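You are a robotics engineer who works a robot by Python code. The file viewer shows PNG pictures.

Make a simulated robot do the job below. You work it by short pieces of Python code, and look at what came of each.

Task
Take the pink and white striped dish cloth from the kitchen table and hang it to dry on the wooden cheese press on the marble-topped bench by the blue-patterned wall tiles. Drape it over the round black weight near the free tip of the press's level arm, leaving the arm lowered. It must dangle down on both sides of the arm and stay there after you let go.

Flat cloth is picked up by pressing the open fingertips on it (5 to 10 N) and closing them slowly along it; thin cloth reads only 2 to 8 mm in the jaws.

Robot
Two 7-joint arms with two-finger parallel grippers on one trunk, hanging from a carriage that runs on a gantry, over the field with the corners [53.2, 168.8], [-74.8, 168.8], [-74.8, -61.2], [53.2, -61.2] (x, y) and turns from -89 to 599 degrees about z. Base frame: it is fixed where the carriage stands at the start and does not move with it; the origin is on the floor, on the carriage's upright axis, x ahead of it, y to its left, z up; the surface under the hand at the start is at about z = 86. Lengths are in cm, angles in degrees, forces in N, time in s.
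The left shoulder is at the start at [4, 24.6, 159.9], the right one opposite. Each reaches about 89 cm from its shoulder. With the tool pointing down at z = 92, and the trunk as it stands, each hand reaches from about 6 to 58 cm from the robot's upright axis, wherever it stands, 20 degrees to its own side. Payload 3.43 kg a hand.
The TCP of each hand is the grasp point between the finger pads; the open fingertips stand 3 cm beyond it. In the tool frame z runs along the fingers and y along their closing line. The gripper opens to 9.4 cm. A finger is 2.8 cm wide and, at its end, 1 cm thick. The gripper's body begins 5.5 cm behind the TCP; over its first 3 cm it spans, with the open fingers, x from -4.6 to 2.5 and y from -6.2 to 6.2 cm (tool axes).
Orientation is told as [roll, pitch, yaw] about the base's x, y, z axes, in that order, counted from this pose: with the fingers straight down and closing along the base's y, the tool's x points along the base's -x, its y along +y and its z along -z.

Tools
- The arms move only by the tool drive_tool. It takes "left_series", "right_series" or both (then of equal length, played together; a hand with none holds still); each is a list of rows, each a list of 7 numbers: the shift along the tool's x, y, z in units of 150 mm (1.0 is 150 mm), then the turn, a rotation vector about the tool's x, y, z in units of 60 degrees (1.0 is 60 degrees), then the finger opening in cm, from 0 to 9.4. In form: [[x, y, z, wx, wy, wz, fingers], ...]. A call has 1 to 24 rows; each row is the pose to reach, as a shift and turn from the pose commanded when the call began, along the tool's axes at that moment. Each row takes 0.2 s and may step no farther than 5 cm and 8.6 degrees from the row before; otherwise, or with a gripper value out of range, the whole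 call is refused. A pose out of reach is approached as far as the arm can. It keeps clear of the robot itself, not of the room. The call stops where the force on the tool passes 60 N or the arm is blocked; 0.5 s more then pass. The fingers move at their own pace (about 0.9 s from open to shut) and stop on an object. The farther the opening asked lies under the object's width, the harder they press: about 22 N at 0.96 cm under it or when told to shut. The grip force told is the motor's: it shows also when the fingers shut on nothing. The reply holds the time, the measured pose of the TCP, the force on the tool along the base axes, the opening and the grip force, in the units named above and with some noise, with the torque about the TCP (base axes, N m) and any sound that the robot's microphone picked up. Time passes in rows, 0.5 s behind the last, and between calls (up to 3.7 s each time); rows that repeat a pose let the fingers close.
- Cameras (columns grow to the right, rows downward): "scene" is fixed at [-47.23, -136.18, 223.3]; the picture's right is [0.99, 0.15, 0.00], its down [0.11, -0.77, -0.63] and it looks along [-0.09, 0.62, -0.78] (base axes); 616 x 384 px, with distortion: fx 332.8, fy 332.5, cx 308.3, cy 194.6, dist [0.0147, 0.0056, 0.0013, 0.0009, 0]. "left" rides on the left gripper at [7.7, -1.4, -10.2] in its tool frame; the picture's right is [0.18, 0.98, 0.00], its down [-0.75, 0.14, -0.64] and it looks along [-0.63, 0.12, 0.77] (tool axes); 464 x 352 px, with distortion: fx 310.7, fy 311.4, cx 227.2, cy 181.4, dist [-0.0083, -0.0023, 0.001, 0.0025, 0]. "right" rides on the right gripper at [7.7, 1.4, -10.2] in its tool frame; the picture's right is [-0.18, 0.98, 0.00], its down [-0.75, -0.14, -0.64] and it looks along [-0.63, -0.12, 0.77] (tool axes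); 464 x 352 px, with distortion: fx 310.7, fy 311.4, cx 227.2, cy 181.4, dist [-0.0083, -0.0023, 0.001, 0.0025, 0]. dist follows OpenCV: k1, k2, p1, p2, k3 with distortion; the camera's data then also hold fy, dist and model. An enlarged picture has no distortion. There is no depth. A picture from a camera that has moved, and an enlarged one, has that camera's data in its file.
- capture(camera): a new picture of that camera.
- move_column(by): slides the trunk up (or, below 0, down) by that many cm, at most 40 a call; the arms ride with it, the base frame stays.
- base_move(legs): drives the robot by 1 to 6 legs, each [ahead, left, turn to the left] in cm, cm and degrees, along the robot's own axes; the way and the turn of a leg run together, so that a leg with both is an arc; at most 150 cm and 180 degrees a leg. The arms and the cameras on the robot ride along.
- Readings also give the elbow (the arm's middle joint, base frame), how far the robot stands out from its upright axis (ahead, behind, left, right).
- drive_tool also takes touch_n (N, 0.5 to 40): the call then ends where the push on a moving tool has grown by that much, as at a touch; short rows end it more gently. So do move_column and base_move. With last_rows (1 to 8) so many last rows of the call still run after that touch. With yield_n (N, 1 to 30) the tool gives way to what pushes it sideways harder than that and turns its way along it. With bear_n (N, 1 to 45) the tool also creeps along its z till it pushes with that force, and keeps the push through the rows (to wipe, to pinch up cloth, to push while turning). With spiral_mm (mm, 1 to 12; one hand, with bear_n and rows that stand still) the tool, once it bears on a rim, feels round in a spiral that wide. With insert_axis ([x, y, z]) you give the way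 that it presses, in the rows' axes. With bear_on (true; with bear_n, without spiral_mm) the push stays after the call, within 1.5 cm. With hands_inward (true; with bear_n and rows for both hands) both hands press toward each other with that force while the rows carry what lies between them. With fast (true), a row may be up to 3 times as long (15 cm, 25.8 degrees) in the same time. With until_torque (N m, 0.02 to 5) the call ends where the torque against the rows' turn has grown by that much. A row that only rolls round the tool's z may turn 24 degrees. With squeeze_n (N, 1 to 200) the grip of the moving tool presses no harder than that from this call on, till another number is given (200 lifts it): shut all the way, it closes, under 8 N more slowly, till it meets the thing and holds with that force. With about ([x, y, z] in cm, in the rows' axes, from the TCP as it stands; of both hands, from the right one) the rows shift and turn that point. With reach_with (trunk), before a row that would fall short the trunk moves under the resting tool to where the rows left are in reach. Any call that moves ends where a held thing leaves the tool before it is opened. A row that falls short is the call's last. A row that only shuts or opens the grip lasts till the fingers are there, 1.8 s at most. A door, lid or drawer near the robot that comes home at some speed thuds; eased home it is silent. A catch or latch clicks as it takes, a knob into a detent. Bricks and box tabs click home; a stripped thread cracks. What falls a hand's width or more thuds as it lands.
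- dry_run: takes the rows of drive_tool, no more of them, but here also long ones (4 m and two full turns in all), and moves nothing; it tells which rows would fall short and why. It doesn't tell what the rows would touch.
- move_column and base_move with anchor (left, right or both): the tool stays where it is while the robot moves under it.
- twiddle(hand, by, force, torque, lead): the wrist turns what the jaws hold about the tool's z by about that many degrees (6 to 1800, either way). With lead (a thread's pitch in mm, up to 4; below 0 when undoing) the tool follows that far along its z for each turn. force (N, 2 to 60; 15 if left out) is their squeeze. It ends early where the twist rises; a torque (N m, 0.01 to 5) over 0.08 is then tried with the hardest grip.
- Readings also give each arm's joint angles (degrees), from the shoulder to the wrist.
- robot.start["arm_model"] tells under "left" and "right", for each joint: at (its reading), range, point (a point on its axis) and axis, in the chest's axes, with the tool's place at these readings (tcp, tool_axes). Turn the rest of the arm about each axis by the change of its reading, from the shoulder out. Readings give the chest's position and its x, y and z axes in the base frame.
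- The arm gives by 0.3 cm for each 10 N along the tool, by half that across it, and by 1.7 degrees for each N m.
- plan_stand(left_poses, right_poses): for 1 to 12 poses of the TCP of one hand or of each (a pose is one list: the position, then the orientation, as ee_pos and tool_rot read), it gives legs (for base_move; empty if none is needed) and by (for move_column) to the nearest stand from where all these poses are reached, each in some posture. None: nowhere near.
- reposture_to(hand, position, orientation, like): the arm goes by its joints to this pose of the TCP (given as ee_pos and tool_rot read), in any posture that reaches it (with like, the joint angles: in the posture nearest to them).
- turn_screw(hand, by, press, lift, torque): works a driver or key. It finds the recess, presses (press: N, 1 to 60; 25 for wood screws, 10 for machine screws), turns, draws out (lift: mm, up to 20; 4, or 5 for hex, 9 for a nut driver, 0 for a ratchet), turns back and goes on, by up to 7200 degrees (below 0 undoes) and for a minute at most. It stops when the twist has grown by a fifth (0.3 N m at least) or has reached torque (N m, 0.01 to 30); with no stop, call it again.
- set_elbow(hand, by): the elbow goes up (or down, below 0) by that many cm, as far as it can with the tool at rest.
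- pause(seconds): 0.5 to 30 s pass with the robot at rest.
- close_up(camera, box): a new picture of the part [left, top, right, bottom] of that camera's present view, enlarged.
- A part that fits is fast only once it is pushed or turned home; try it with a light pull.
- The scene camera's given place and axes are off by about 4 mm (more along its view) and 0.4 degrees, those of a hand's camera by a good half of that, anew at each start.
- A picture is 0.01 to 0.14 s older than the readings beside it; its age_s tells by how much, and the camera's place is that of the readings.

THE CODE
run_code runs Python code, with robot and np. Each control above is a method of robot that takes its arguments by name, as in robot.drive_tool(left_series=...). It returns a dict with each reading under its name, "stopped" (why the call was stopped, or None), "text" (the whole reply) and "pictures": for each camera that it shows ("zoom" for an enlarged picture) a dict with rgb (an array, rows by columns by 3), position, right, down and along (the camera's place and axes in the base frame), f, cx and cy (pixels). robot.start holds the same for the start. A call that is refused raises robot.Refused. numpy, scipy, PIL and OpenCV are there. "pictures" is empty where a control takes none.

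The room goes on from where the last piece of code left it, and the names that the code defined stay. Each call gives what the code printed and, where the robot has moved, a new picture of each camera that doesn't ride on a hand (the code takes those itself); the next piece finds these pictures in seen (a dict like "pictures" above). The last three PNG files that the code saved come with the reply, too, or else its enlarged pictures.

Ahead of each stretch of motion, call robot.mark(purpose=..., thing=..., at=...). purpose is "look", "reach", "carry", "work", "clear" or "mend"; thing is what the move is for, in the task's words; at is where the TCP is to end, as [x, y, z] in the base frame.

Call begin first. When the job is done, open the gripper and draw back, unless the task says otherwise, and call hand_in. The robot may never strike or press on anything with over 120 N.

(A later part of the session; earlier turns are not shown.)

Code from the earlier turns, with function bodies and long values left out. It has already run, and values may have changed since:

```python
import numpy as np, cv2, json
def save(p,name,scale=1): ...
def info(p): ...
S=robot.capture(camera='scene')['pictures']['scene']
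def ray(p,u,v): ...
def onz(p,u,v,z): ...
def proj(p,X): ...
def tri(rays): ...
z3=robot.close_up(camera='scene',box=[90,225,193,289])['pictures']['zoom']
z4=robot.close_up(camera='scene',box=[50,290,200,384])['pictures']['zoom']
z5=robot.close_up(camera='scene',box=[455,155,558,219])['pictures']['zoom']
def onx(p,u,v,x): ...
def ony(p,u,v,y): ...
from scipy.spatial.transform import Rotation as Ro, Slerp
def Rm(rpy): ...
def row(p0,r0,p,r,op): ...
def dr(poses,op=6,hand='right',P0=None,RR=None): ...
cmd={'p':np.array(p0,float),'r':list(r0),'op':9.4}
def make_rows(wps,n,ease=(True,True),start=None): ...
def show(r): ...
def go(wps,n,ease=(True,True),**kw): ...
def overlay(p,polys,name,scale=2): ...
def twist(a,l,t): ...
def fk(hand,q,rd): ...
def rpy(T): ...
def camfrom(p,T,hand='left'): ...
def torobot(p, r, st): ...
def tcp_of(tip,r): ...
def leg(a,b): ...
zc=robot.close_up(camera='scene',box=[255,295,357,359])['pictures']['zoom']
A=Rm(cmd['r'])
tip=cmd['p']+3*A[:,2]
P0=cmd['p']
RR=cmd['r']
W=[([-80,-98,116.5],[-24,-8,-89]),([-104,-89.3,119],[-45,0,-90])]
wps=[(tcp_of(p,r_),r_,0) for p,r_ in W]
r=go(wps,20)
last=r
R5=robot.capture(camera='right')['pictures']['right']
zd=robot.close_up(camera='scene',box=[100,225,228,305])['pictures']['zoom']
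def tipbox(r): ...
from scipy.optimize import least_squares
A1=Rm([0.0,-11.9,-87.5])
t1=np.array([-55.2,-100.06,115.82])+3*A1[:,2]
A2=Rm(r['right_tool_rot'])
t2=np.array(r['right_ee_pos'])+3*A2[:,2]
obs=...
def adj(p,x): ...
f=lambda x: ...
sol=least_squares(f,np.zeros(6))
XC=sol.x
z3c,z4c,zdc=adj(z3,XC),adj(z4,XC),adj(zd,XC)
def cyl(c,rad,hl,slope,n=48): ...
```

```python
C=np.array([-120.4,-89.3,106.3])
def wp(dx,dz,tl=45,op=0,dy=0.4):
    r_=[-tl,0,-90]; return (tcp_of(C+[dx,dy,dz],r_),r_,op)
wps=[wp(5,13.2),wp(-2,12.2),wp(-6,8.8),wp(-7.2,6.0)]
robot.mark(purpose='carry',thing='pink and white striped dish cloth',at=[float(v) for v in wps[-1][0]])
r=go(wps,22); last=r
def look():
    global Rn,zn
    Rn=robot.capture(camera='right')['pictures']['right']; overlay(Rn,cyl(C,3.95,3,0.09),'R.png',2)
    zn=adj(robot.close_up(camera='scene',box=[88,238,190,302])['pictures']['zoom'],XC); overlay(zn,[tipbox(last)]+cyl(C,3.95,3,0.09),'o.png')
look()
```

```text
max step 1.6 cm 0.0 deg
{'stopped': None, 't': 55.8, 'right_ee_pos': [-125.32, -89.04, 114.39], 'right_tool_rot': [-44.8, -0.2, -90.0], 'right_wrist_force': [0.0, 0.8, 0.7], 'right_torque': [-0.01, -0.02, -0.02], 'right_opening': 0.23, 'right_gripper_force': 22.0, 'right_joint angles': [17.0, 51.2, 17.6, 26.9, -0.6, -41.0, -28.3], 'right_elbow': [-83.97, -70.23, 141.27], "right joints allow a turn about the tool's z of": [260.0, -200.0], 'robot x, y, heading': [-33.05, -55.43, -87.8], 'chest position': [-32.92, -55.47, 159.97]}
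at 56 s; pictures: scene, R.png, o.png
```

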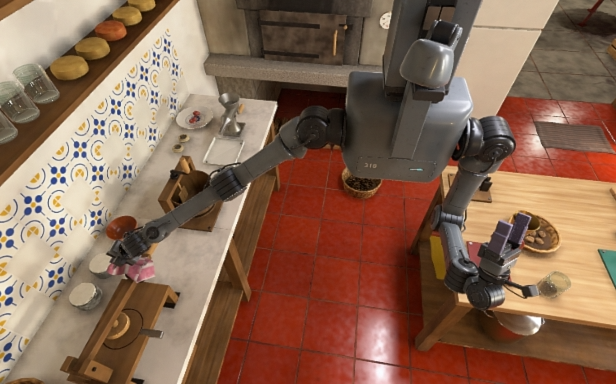

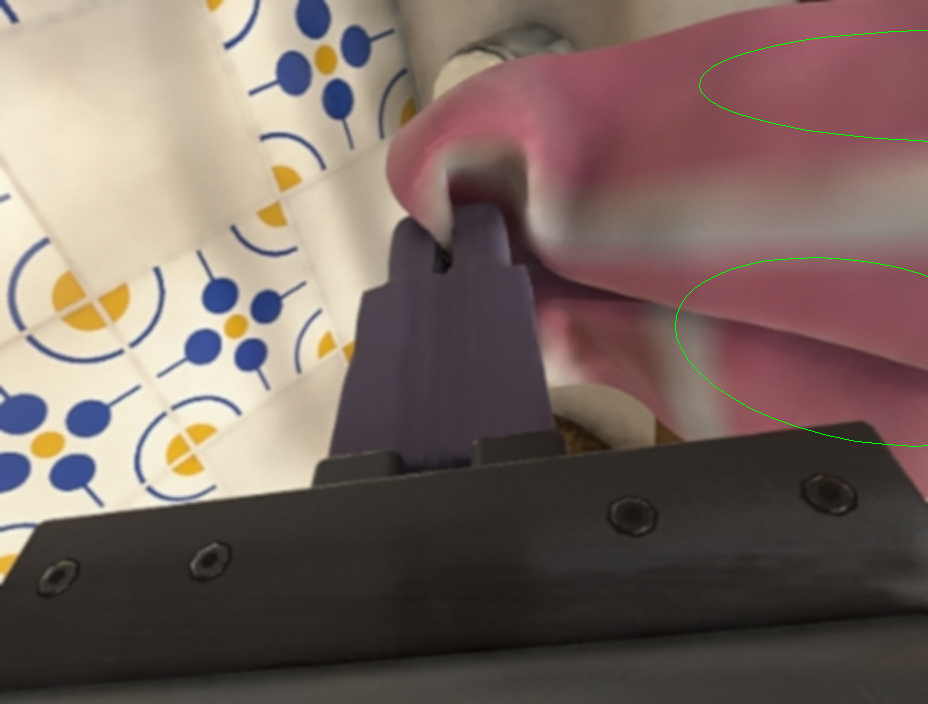

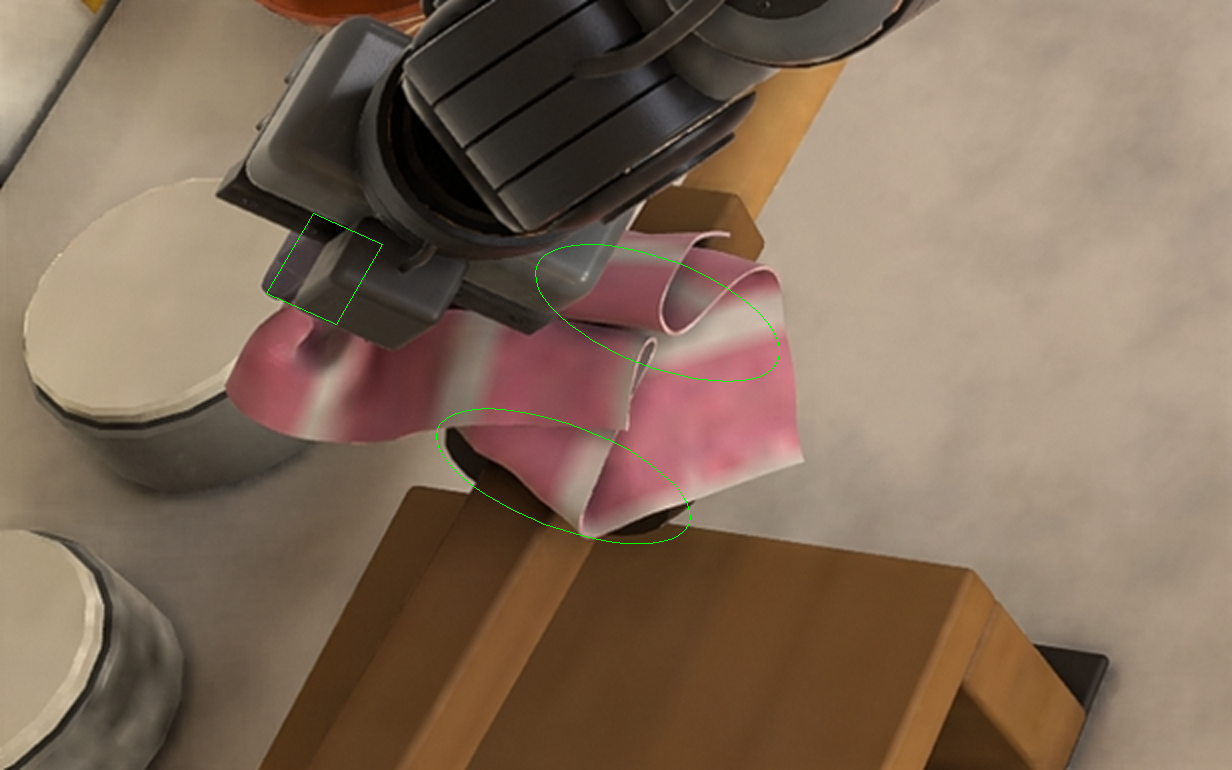

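```python
tipn=np.array(last['right_ee_pos'])+3*Rm(last['right_tool_rot'])[:,2]; print(tipn-C)
for nm,uv in dict(tail=(803,461),nearfold=(585,535),farfold=(775,272),nearcorner=(627,428),farcorner=(730,235),loop=(228,385)).items():
    print(nm,[(onz(zn,uv[0]/2,uv[1]/2,C[2]+dz)-C).round(1).tolist() for dz in(-4,-2,0,2,4,6,8)])
e=adj(robot.close_up(camera='scene',box=[102,248,166,288])['pictures']['zoom'],XC); save(e,'e.png',2)
```

```text
[-7.03  0.25  5.96]
tail [[4.8, 0.3, -4.0], [5.9, -0.5, -2.0], [7.0, -1.3, 0.0], [8.2, -2.0, 2.0], [9.3, -2.8, 4.0], [10.4, -3.6, 6.0], [11.5, -4.4, 8.0]]
nearfold [[-1.0, -3.2, -4.0], [0.2, -3.9, -2.0], [1.4, -4.6, 0.0], [2.6, -5.3, 2.0], [3.9, -6.0, 4.0], [5.1, -6.8, 6.0], [6.3, -7.5, 8.0]]
farfold [[0.9, 6.6, -4.0], [2.1, 5.7, -2.0], [3.3, 4.8, 0.0], [4.5, 4.0, 2.0], [5.6, 3.1, 4.0], [6.8, 2.2, 6.0], [8.0, 1.3, 8.0]]
nearcorner [[-1.4, 0.5, -4.0], [-0.2, -0.3, -2.0], [1.0, -1.0, 0.0], [2.3, -1.8, 2.0], [3.5, -2.6, 4.0], [4.7, -3.4, 6.0], [5.9, -4.2, 8.0]]
farcorner [[-1.2, 7.7, -4.0], [-0.0, 6.8, -2.0], [1.2, 5.9, -0.0], [2.4, 5.0, 2.0], [3.7, 4.1, 4.0], [4.9, 3.2, 6.0], [6.1, 2.3, 8.0]]
loop [[-15.1, -0.0, -4.0], [-13.7, -0.8, -2.0], [-12.2, -1.6, 0.0], [-10.8, -2.3, 2.0], [-9.3, -3.1, 4.0], [-7.9, -3.9, 6.0], [-6.4, -4.6, 8.0]]
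at 56 s; pictures: e.png
```

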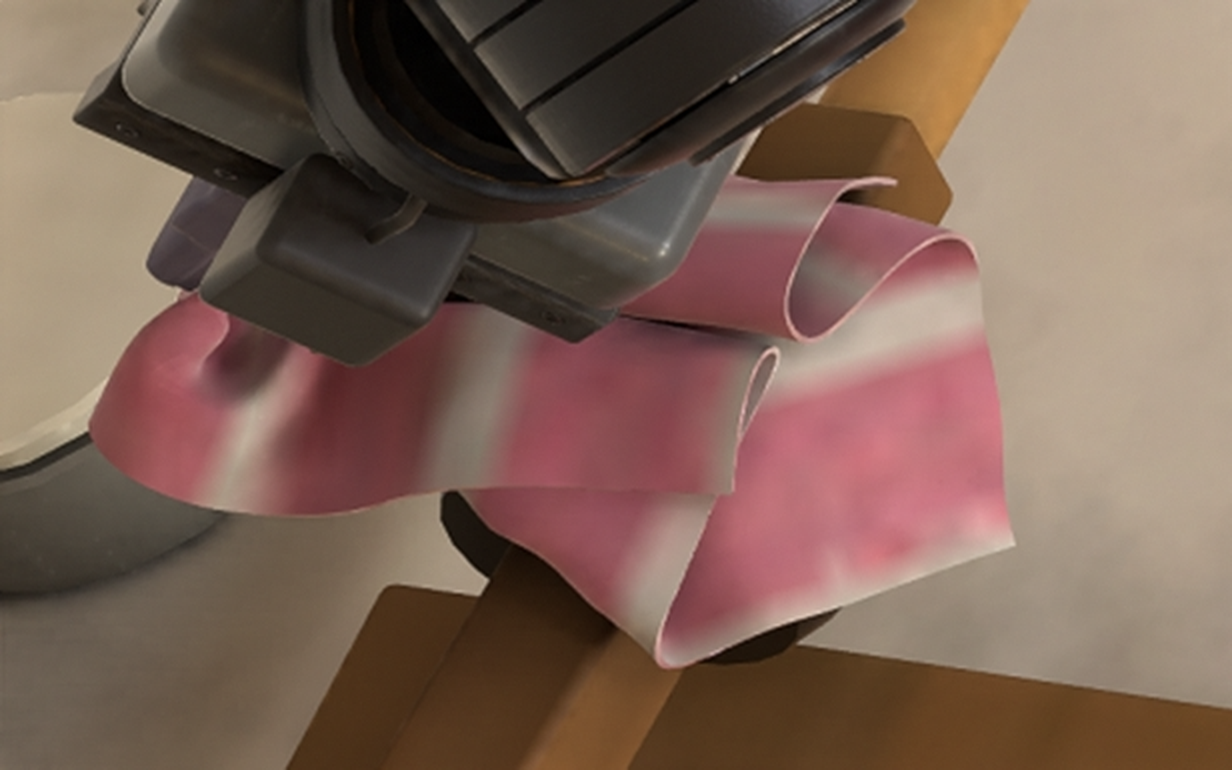

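```python
wps=[wp(-5.0,6.3)]
robot.mark(purpose='carry',thing='pink and white striped dish cloth',at=[float(v) for v in wps[-1][0]])
r=go(wps,6); last=r
look()
e=adj(robot.close_up(camera='scene',box=[102,248,166,288])['pictures']['zoom'],XC); save(e,'e.png',2)
```

```text
max step 0.5 cm 0.0 deg
{'stopped': None, 't': 57.4, 'right_ee_pos': [-123.38, -89.0, 114.62], 'right_tool_rot': [-44.8, -0.2, -90.0], 'right_wrist_force': [-0.1, -0.1, -0.5], 'right_torque': [0.01, -0.02, -0.01], 'right_opening': 0.23, 'right_gripper_force': 22.0, 'right_joint angles': [6.8, 48.5, 23.0, 41.2, -1.0, -48.2, -25.7], 'right_elbow': [-83.18, -66.69, 138.6], "right joints allow a turn about the tool's z of": [360.0, -270.0], 'robot x, y, heading': [-33.05, -55.43, -87.8], 'chest position': [-32.91, -55.46, 159.97]}
at 57 s; pictures: scene, R.png, o.png, e.png
```

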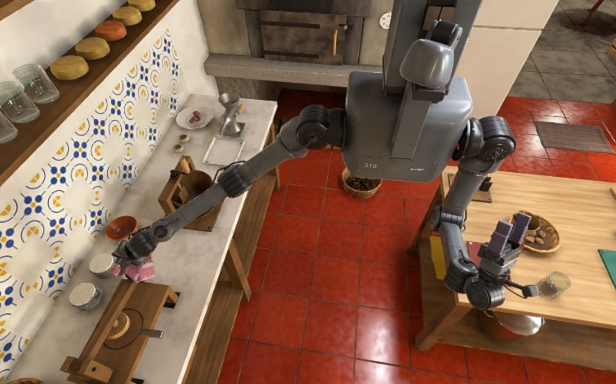

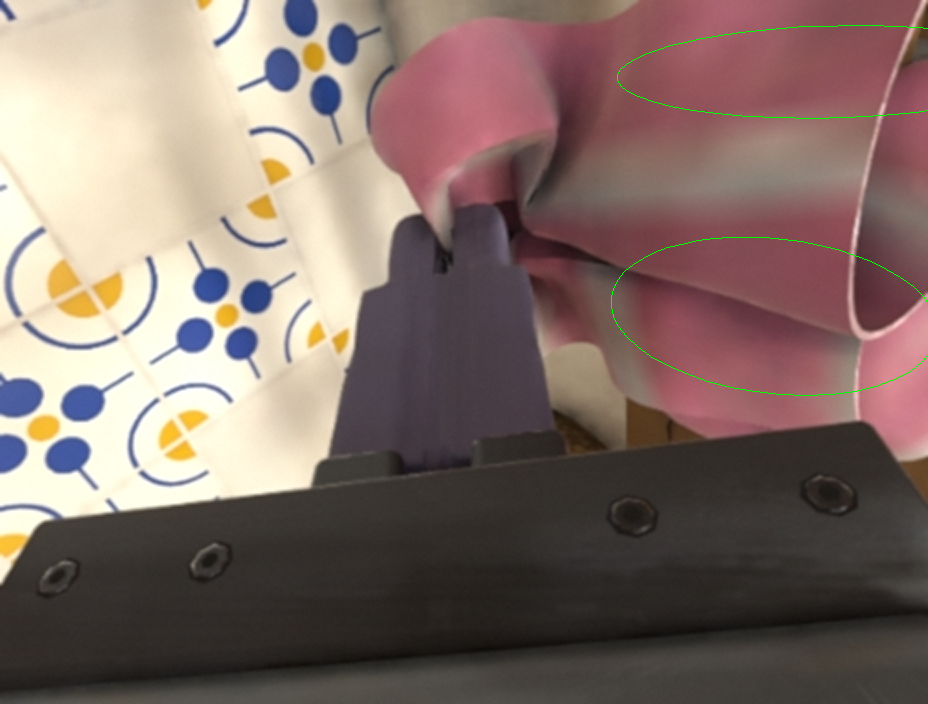

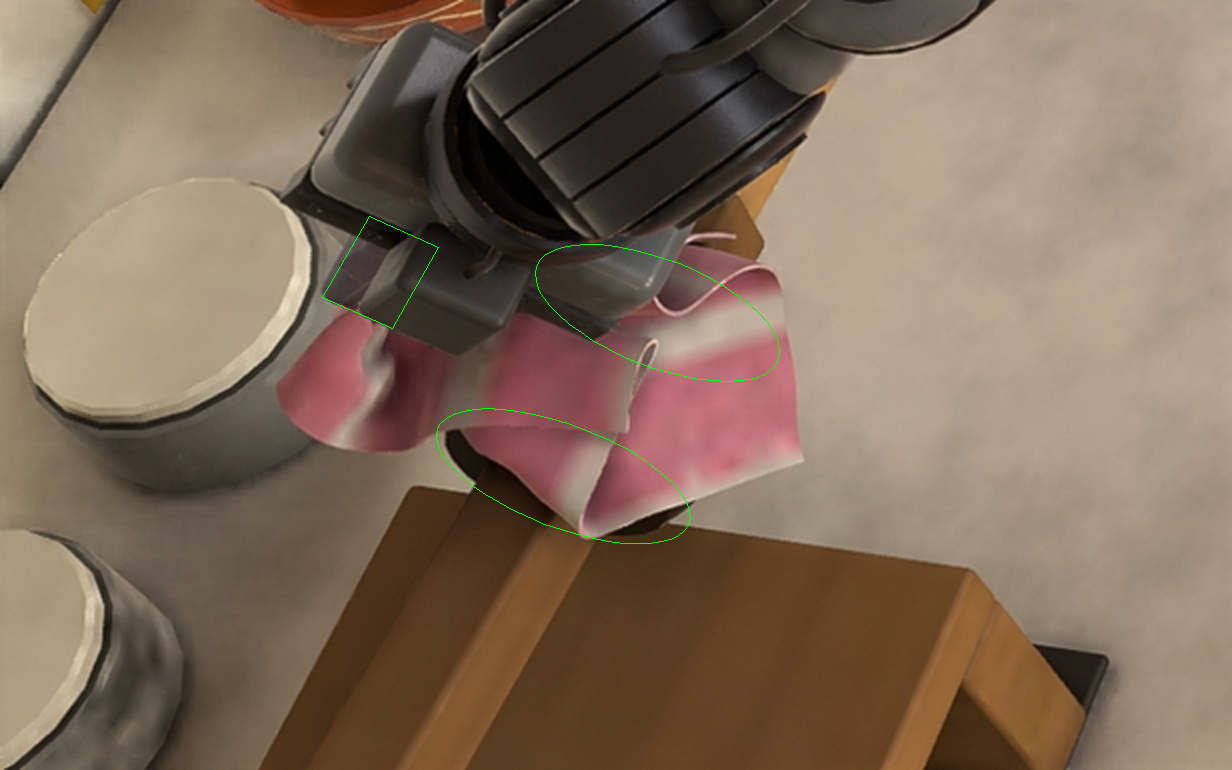

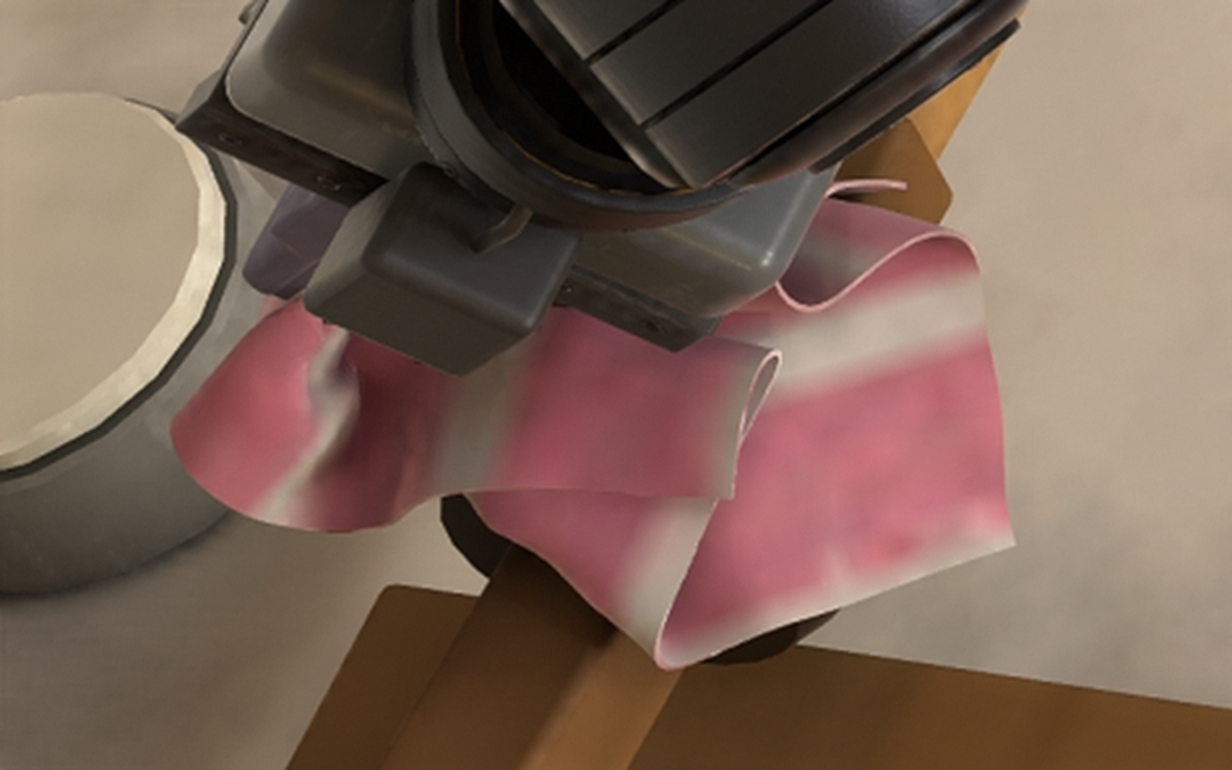

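```python
print('near wing end',tri([ray(Rn,870/2,336/2),ray(e,773/2,350/2)])[0]-C)
wps=[wp(-2.5,10.5),wp(2,13),wp(6.5,12.4)]
robot.mark(purpose='mend',thing='pink and white striped dish cloth',at=[float(v) for v in wps[-1][0]])
r=go(wps,11); last=r
e1=adj(robot.close_up(camera='scene',box=[108,244,188,294])['pictures']['zoom'],XC); save(e1,'e1.png',2)
wps=[wp(3,11.7),wp(-1.1,10.4),wp(-4.2,7.5),wp(-5.2,5.8)]
robot.mark(purpose='carry',thing='pink and white striped dish cloth',at=[float(v) for v in wps[-1][0]])
r=go(wps,13); last=r
Rn=robot.capture(camera='right')['pictures']['right']; overlay(Rn,cyl(C,3.95,3,0.09),'R.png',2)
e=adj(robot.close_up(camera='scene',box=[102,248,166,288])['pictures']['zoom'],XC); save(e,'e.png',2)
```

```text
near wing end [3.37 0.11 4.54]
max step 1.8 cm 0.0 deg
{'stopped': None, 't': 60.0, 'right_ee_pos': [-111.76, -88.89, 120.81], 'right_tool_rot': [-44.8, -0.2, -90.0], 'right_wrist_force': [0.5, -0.4, 0.5], 'right_torque': [0.02, -0.03, 0.02], 'right_opening': 0.23, 'right_gripper_force': 21.8, 'right_joint angles': [-14.8, 39.6, 32.7, 84.3, 0.1, -73.4, -21.2], 'right_elbow': [-80.33, -57.49, 135.22], "right joints allow a turn about the tool's z of": [360.0, -250.0], 'robot x, y, heading': [-33.05, -55.43, -87.8], 'chest position': [-32.91, -55.46, 159.97]}
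max step 1.4 cm 0.0 deg
{'stopped': None, 't': 63.1, 'right_ee_pos': [-123.39, -89.01, 114.06], 'right_tool_rot': [-44.8, -0.2, -90.0], 'right_wrist_force': [0.4, 0.2, -0.7], 'right_torque': [-0.02, -0.01, -0.01], 'right_opening': 0.23, 'right_gripper_force': 21.7, 'right_joint angles': [8.4, 49.1, 21.2, 38.3, -1.3, -46.5, -24.9], 'right_elbow': [-83.57, -67.52, 139.44], "right joints allow a turn about the tool's z of": [360.0, -270.0], 'robot x, y, heading': [-33.05, -55.43, -87.8], 'chest position': [-32.92, -55.46, 159.97]}
at 63 s; pictures: scene, e1.png, R.png, e.png
```

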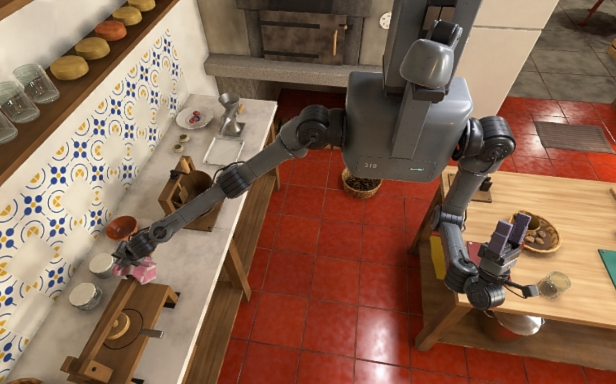

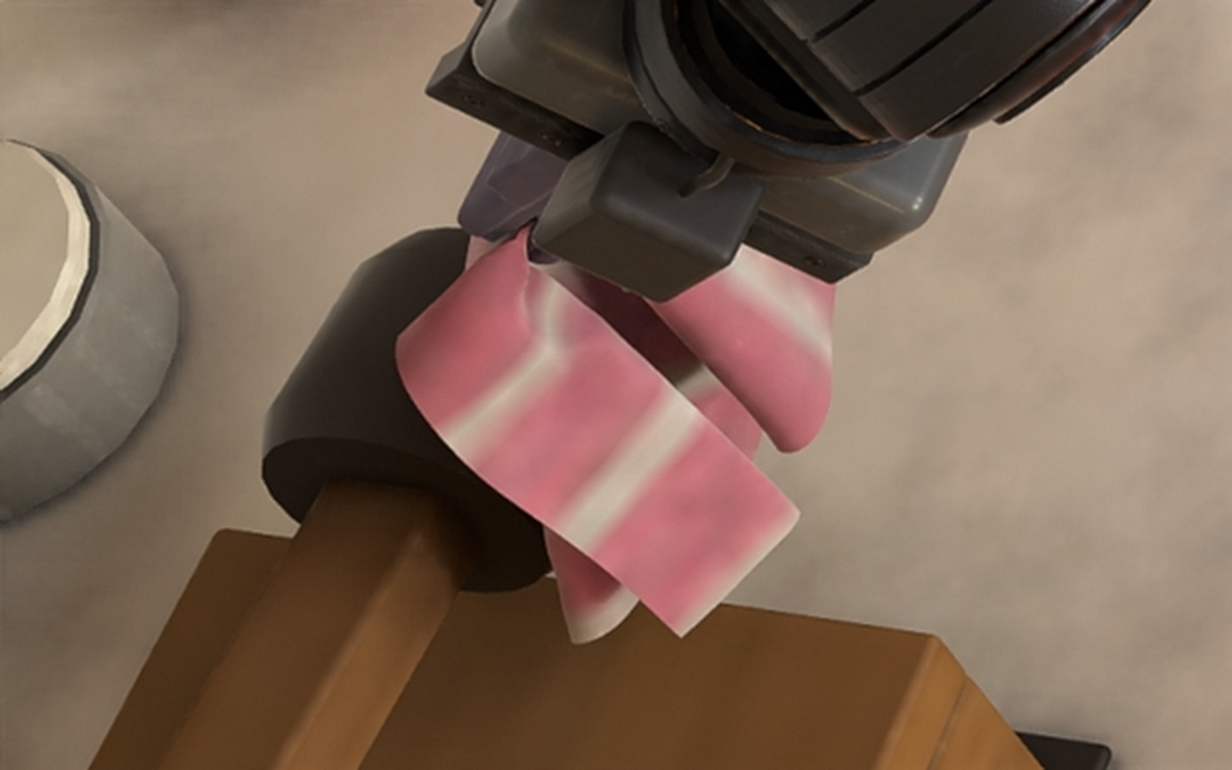

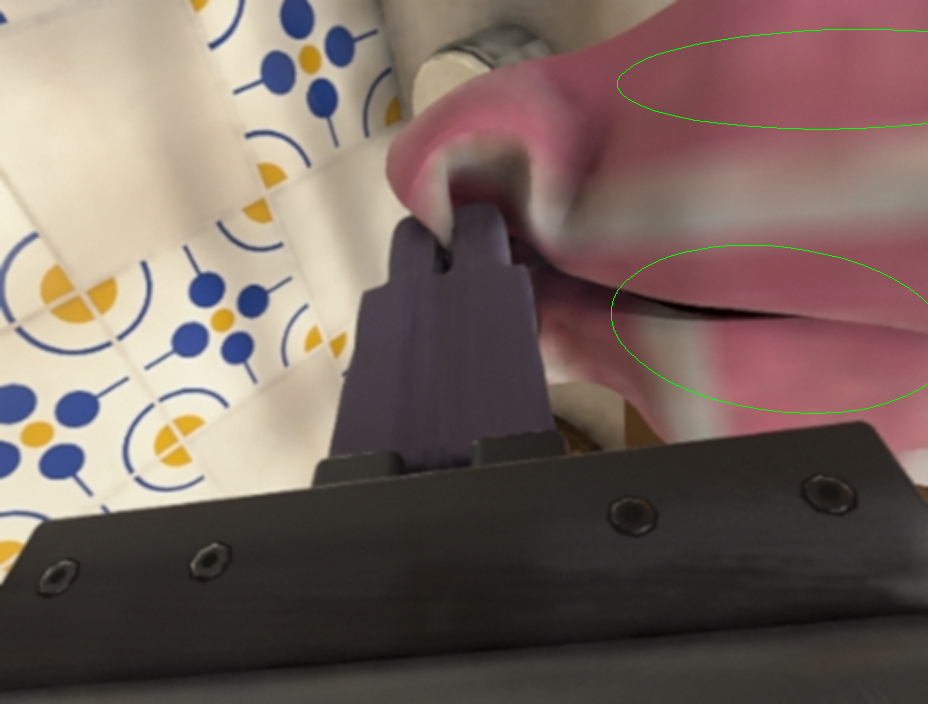

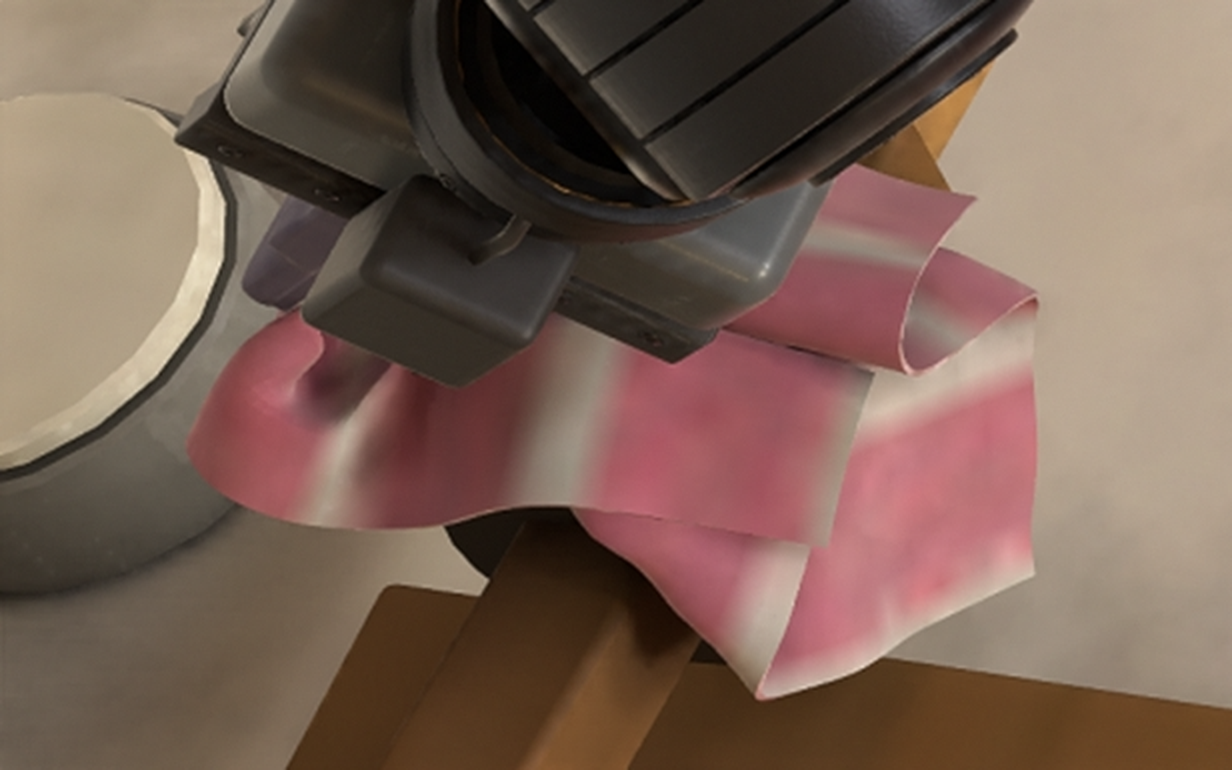

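```python
seq=[wp(-5.4,5.4),wp(-5.6,4.8),wp(-5.8,4.7,op=0.6),wp(-6.0,4.8,op=1.3),wp(-6.3,5.0,op=2.0),wp(-6.55,5.25,op=2.7),wp(-6.8,5.5,op=3.4),wp(-7.0,5.8,op=4.0),wp(-6.9,6.4,op=4.2),wp(-6.5,7.3,op=4.2),wp(-6.0,8.4,op=4.2),wp(-5.5,9.5,op=4.2)]
rows=[row(cmd['p'],cmd['r'],p,r_,op) for p,r_,op in seq]
t=robot.dry_run(right_series=rows)['text']; print(t)
if 'every row' in t:
    robot.mark(purpose='clear',thing='pink and white striped dish cloth',at=[float(v) for v in seq[-1][0]])
    r=robot.drive_tool(right_series=rows); show(r); last=r
    cmd.update(p=np.array(seq[-1][0]),r=seq[-1][1],op=4.2)
Rn=robot.capture(camera='right')['pictures']['right']; overlay(Rn,cyl(C,3.95,3,0.09),'R.png',2); Ra=Rn
e=adj(robot.close_up(camera='scene',box=[98,245,178,295])['pictures']['zoom'],XC); save(e,'e.png',2)
```

```text
every row is in reach
{'stopped': None, 't': 65.8, 'right_ee_pos': [-123.69, -88.91, 117.71], 'right_tool_rot': [-44.8, -0.2, -90.0], 'right_wrist_force': [-0.1, 1.1, 0.7], 'right_torque': [-0.02, 0.02, 0.0], 'right_opening': 4.26, 'right_gripper_force': 0.0, 'right_joint angles': [3.3, 49.9, 26.6, 47.2, -4.7, -52.7, -23.8], 'right_elbow': [-83.71, -65.22, 139.38], "right joints allow a turn about the tool's z of": [360.0, -220.0], 'robot x, y, heading': [-33.05, -55.43, -87.8], 'chest position': [-32.92, -55.46, 159.97]}
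at 66 s; pictures: scene, R.png, e.png
```

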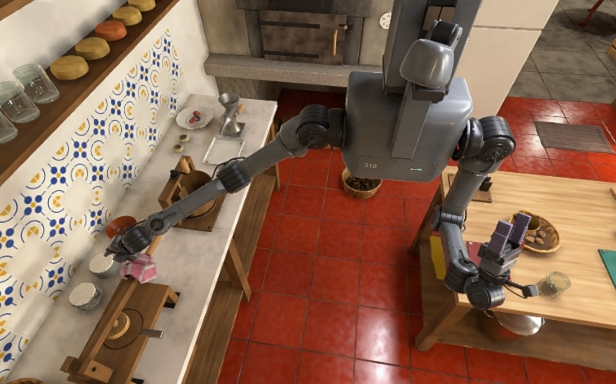

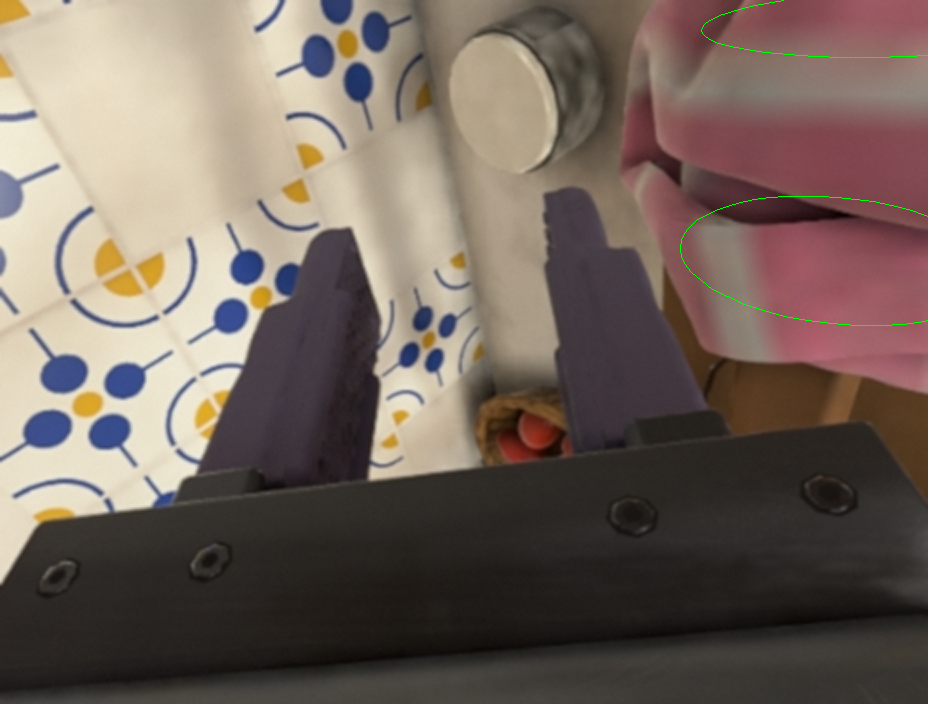

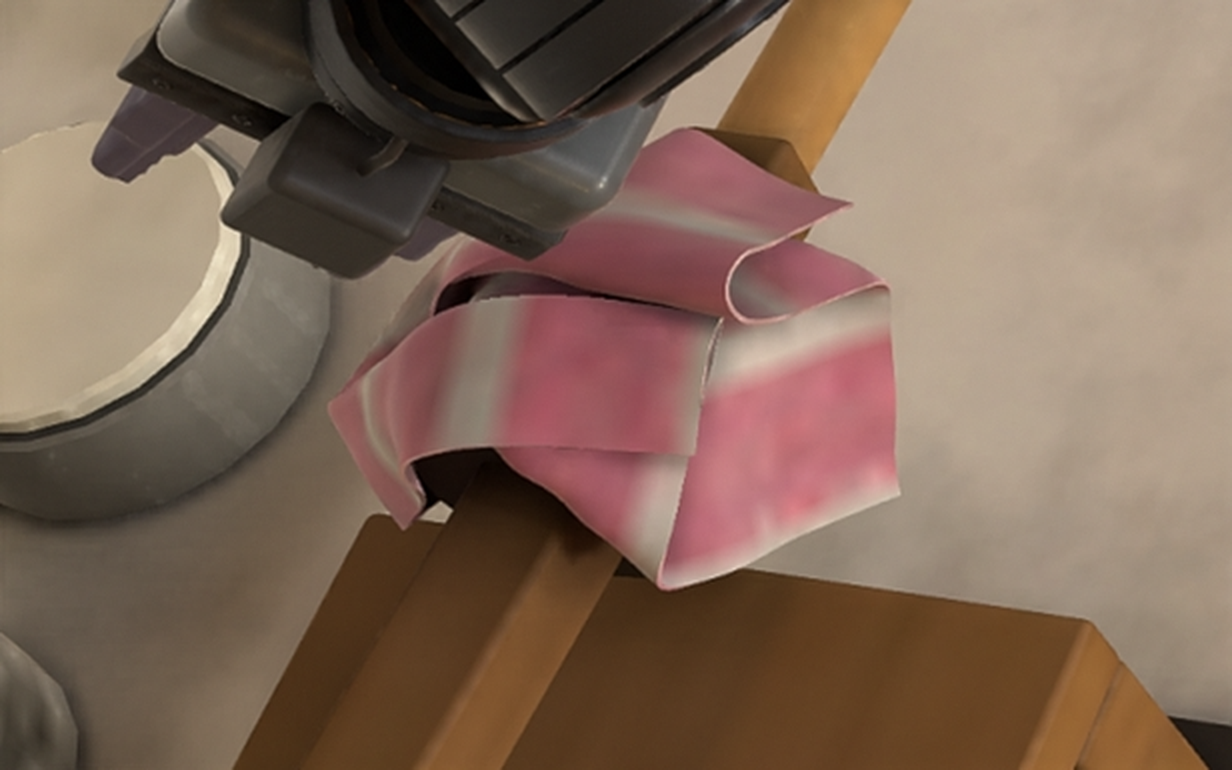

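```python
tg=[C+d for d in([0,0,4],[-5,0,0],[-5,0,-7],[5,0,-7],[7,0,2])]
for tipd,r_ in (([-7,13,7],[-25,-20,-90]),([-8,13,7],[-25,-10,-90]),([-9,14,6],[-30,-20,-80]),([-9,14,6],[-30,-20,-70]),([-8,14,6],[-20,-15,-85]),([-8,14,6],[-35,-25,-65]),([-6,14,6],[-35,-30,-55])):
    p=tcp_of(C+tipd,r_); cam=camfrom(p,Rm(r_),'right')
    print(tipd,r_,'cam',cam['position']-C,proj(cam,tg).round().tolist(),dr([(p,r_)],9.4,P0=cmd['p'],RR=cmd['r'])[:120])
print('churn post top',[onz(adj(S,XC),405/2.5,497/2.5,z) for z in(105,112)])
```

```text
[-7, 13, 7] [-25, -20, -90] cam [-0.15 24.12 15.05] [[375.0, 211.0], [320.0, 160.0], [335.0, 100.0], [459.0, 104.0], [489.0, 204.0]] every row is in reach
[-8, 13, 7] [-25, -10, -90] cam [-1.15 22.56 16.86] [[385.0, 243.0], [326.0, 190.0], [341.0, 135.0], [464.0, 145.0], [504.0, 241.0]] every row is in reach
[-9, 14, 6] [-30, -20, -80] cam [-3.2  26.1  13.45] [[371.0, 239.0], [323.0, 180.0], [343.0, 120.0], [461.0, 144.0], [475.0, 247.0]] every row is in reach
[-9, 14, 6] [-30, -20, -70] cam [-5.39 26.92 13.45] [[336.0, 233.0], [296.0, 175.0], [318.0, 117.0], [418.0, 150.0], [423.0, 244.0]] right hand would fall short: row 1 (row 1: the arm is stretched; short by 0.6 cm and 1.0 degrees; the last pose is in re
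[-8, 14, 6] [-20, -15, -85] cam [-3.11 24.99 15.53] [[359.0, 238.0], [304.0, 188.0], [315.0, 132.0], [425.0, 141.0], [458.0, 232.0]] every row is in reach
[-8, 14, 6] [-35, -25, -65] cam [-4.84 27.84 11.82] [[322.0, 214.0], [287.0, 154.0], [314.0, 95.0], [412.0, 134.0], [405.0, 227.0]] every row is in reach
[-6, 14, 6] [-35, -30, -55] cam [-5.55 28.56 10.82] [[279.0, 182.0], [247.0, 124.0], [274.0, 63.0], [363.0, 104.0], [352.0, 193.0]] right hand would fall short: row 1 (row 1: the arm is stretched; short by 1.4 cm and 4.0 degrees; the last pose is in re
churn post top [array([-127.42,  -54.14,  105.  ]), array([-122.7 ,  -58.98,  112.  ])]
at 66 s; pictures: scene
```

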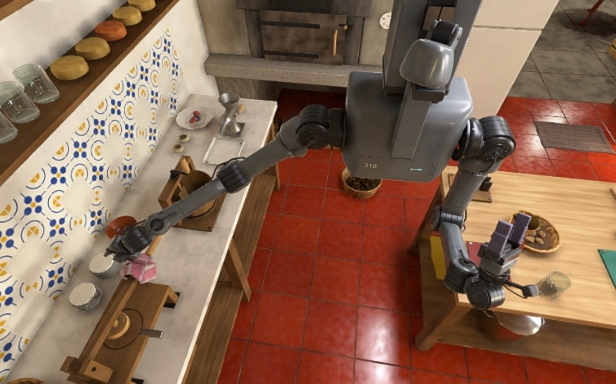

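```python
W=[([-6.5,7,9.8],[-40,-12,-78],6.0),([-8,14,7.5],[-36,-25,-66],9.4)]
wps=[(tcp_of(C+d,r_),r_,op) for d,r_,op in W]
robot.mark(purpose='clear',thing='pink and white striped dish cloth',at=[float(v) for v in wps[-1][0]])
r=go(wps,11); last=r
Rb=robot.capture(camera='right')['pictures']['right']; overlay(Rb,cyl(C,3.95,3,0.09),'R.png',2.5)
e2=adj(robot.close_up(camera='scene',box=[98,245,178,295])['pictures']['zoom'],XC); save(e2,'e.png',2)
```

```text
max step 1.8 cm 4.3 deg
{'stopped': None, 't': 70.0, 'right_ee_pos': [-127.2, -73.8, 115.74], 'right_tool_rot': [-36.0, -25.1, -66.0], 'right_wrist_force': [-0.8, -0.3, 0.4], 'right_torque': [0.0, -0.03, 0.01], 'right_opening': 9.39, 'right_gripper_force': 0.1, 'right_joint angles': [-31.3, 67.9, 8.8, 26.0, -19.7, 29.8, 23.5], 'right_elbow': [-88.95, -57.91, 147.92], "right joints allow a turn about the tool's z of": [160.0, -260.0], 'robot x, y, heading': [-33.05, -55.43, -87.8], 'chest position': [-32.92, -55.46, 159.98]}
at 70 s; pictures: scene, R.png, e.png
```

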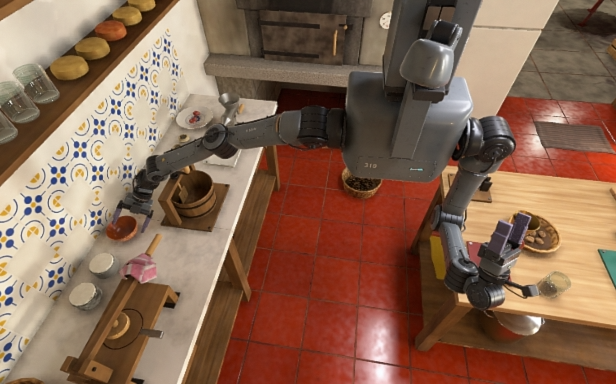

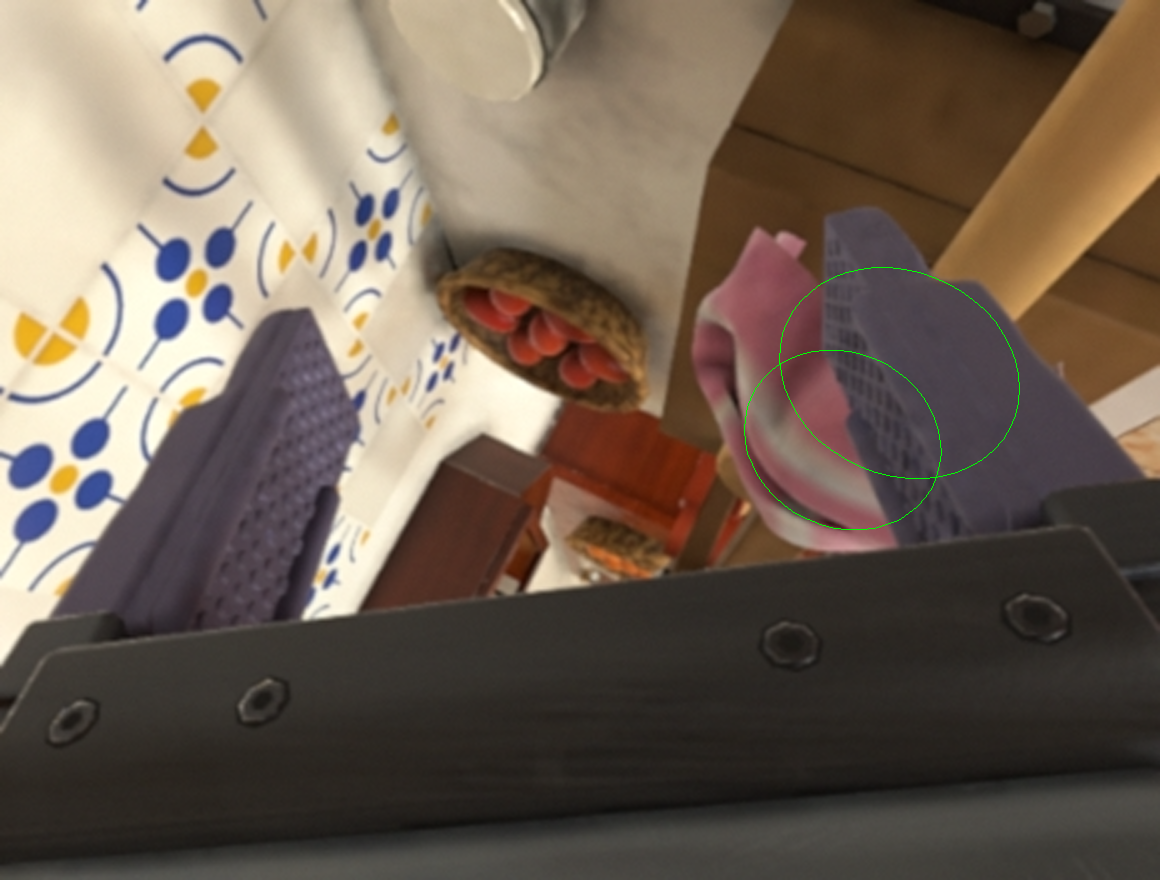

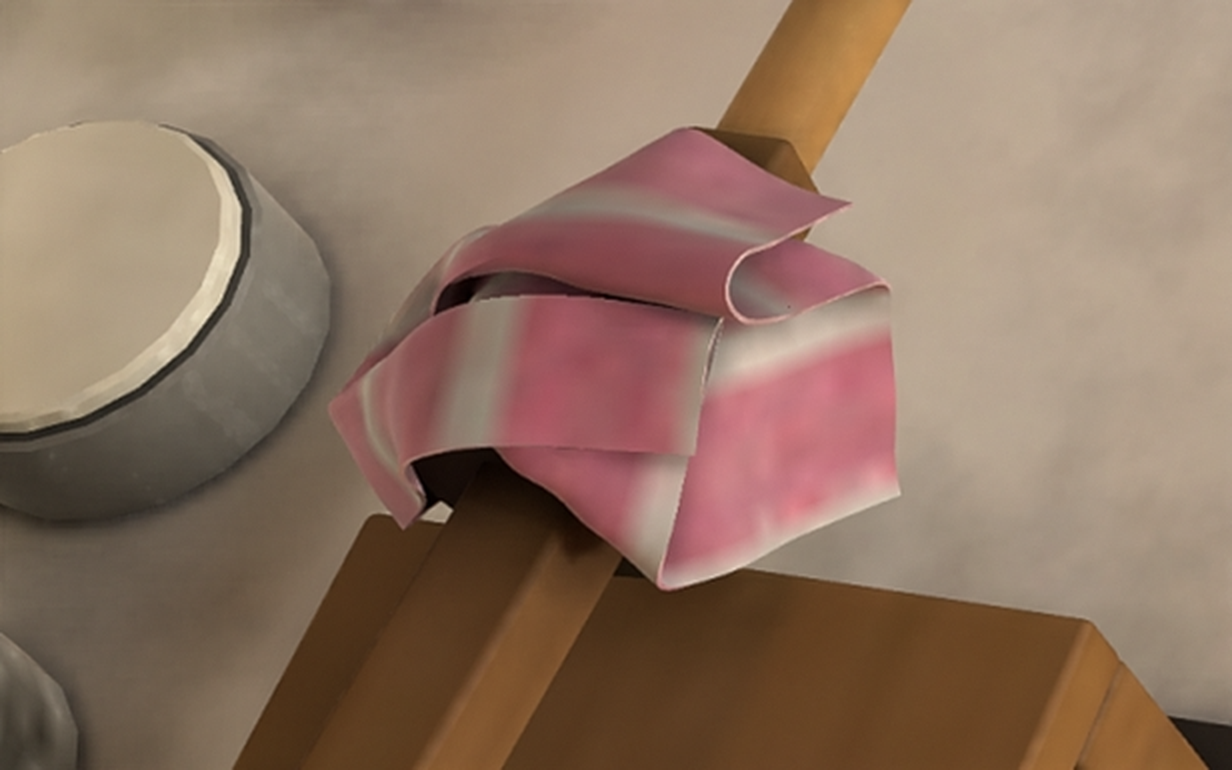

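```python
h=robot.close_up(camera='right',box=[255,70,455,225])['pictures']['zoom']; save(h,'h.png',2.5)
for nm,a_,b_ in (('far low',(757,228),(405,530)),('far tab',(795,236),(405,530)),('far bulge',(697,330),(330,405)),('tail',(1060,362),(900,494))):
    X,er=tri([ray(Rb,a_[0]/2.5,a_[1]/2.5),ray(e2,b_[0]/2,b_[1]/2)]); print(nm,X-C,er)
for uv in ((757,228),(795,236),(697,330),(1060,362)):
    print(uv,[(ony(Rb,uv[0]/2.5,uv[1]/2.5,C[1]+dy)-C).round(1).tolist() for dy in(-3,0,3)])
print('tail',[(onz(e2,450,247,C[2]+dz)-C).round(1).tolist() for dz in(-6,-4,-2,0,2)])
```

```text
far low [-7.08 -1.88 -6.12] [0.53, 0.53]
far tab [-6.11 -1.85 -5.91] [1.27, 1.27]
far bulge [-7.18 -1.15 -0.48] [0.27, 0.27]
tail [ 5.57  0.29 -4.33] [0.13, 0.13]
(757, 228) [[-6.7, -3.0, -7.2], [-6.5, 0.0, -5.2], [-6.2, 3.0, -3.2]]
(795, 236) [[-5.1, -3.0, -7.5], [-5.0, 0.0, -5.5], [-4.9, 3.0, -3.5]]
(697, 330) [[-7.1, -3.0, -1.5], [-6.8, 0.0, -0.1], [-6.6, 3.0, 1.4]]
(1060, 362) [[6.9, -3.0, -6.5], [5.8, 0.0, -4.6], [4.7, 3.0, -2.7]]
tail [[4.5, 0.9, -6.0], [5.6, 0.1, -4.0], [6.7, -0.7, -2.0], [7.8, -1.4, 0.0], [9.0, -2.2, 2.0]]
at 70 s; pictures: h.png
```

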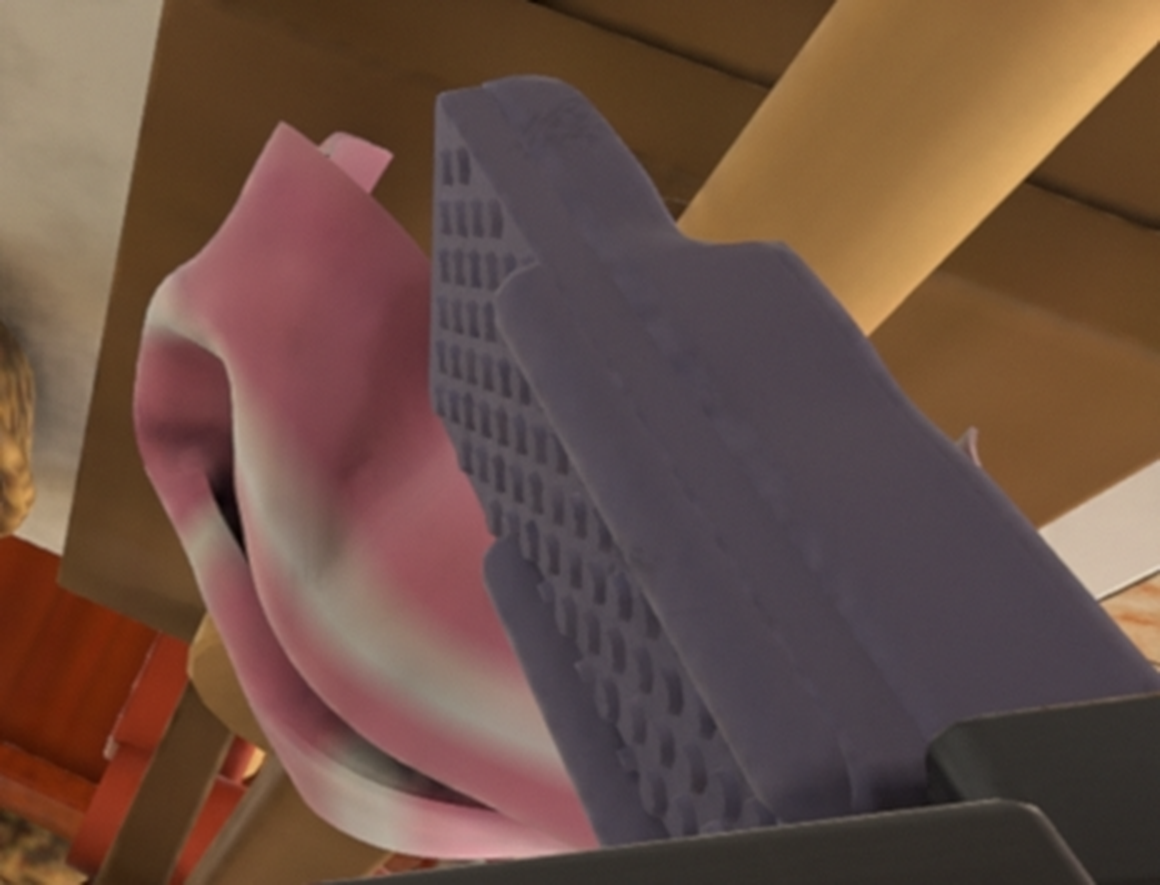

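```python
wps=[([-116,-73,120],[-40,-24,-74],9.4),([-90,-76,121],[-40,-20,-88],9.4)]
robot.mark(purpose='clear',thing='pink and white striped dish cloth',at=[-90,-76,121])
r=go(wps,14); last=r
e3=adj(robot.close_up(camera='scene',box=[98,245,178,295])['pictures']['zoom'],XC)
print('change',np.abs(e3['rgb'].astype(float)-e2['rgb']).mean())
f1=robot.close_up(camera='scene',box=[40,220,220,384])['pictures']['zoom']; save(f1,'f1.png',2)
Rc=robot.capture(camera='right')['pictures']['right']; save(Rc,'R.png',2.5)
```

```text
max step 3.5 cm 2.8 deg
{'stopped': None, 't': 73.2, 'right_ee_pos': [-90.04, -76.03, 120.89], 'right_tool_rot': [-40.0, -20.2, -88.2], 'right_wrist_force': [0.7, -0.2, -0.5], 'right_torque': [0.03, -0.01, -0.02], 'right_opening': 9.39, 'right_gripper_force': 0.2, 'right_joint angles': [-52.2, 11.6, 33.8, 132.0, 10.2, -62.8, -9.4], 'right_elbow': [-66.7, -36.25, 137.77], "right joints allow a turn about the tool's z of": [70.0, -190.0], 'robot x, y, heading': [-33.05, -55.43, -87.8], 'chest position': [-32.92, -55.46, 159.96]}
change 6.953853938269523
at 73 s; pictures: scene, f1.png, R.png
```

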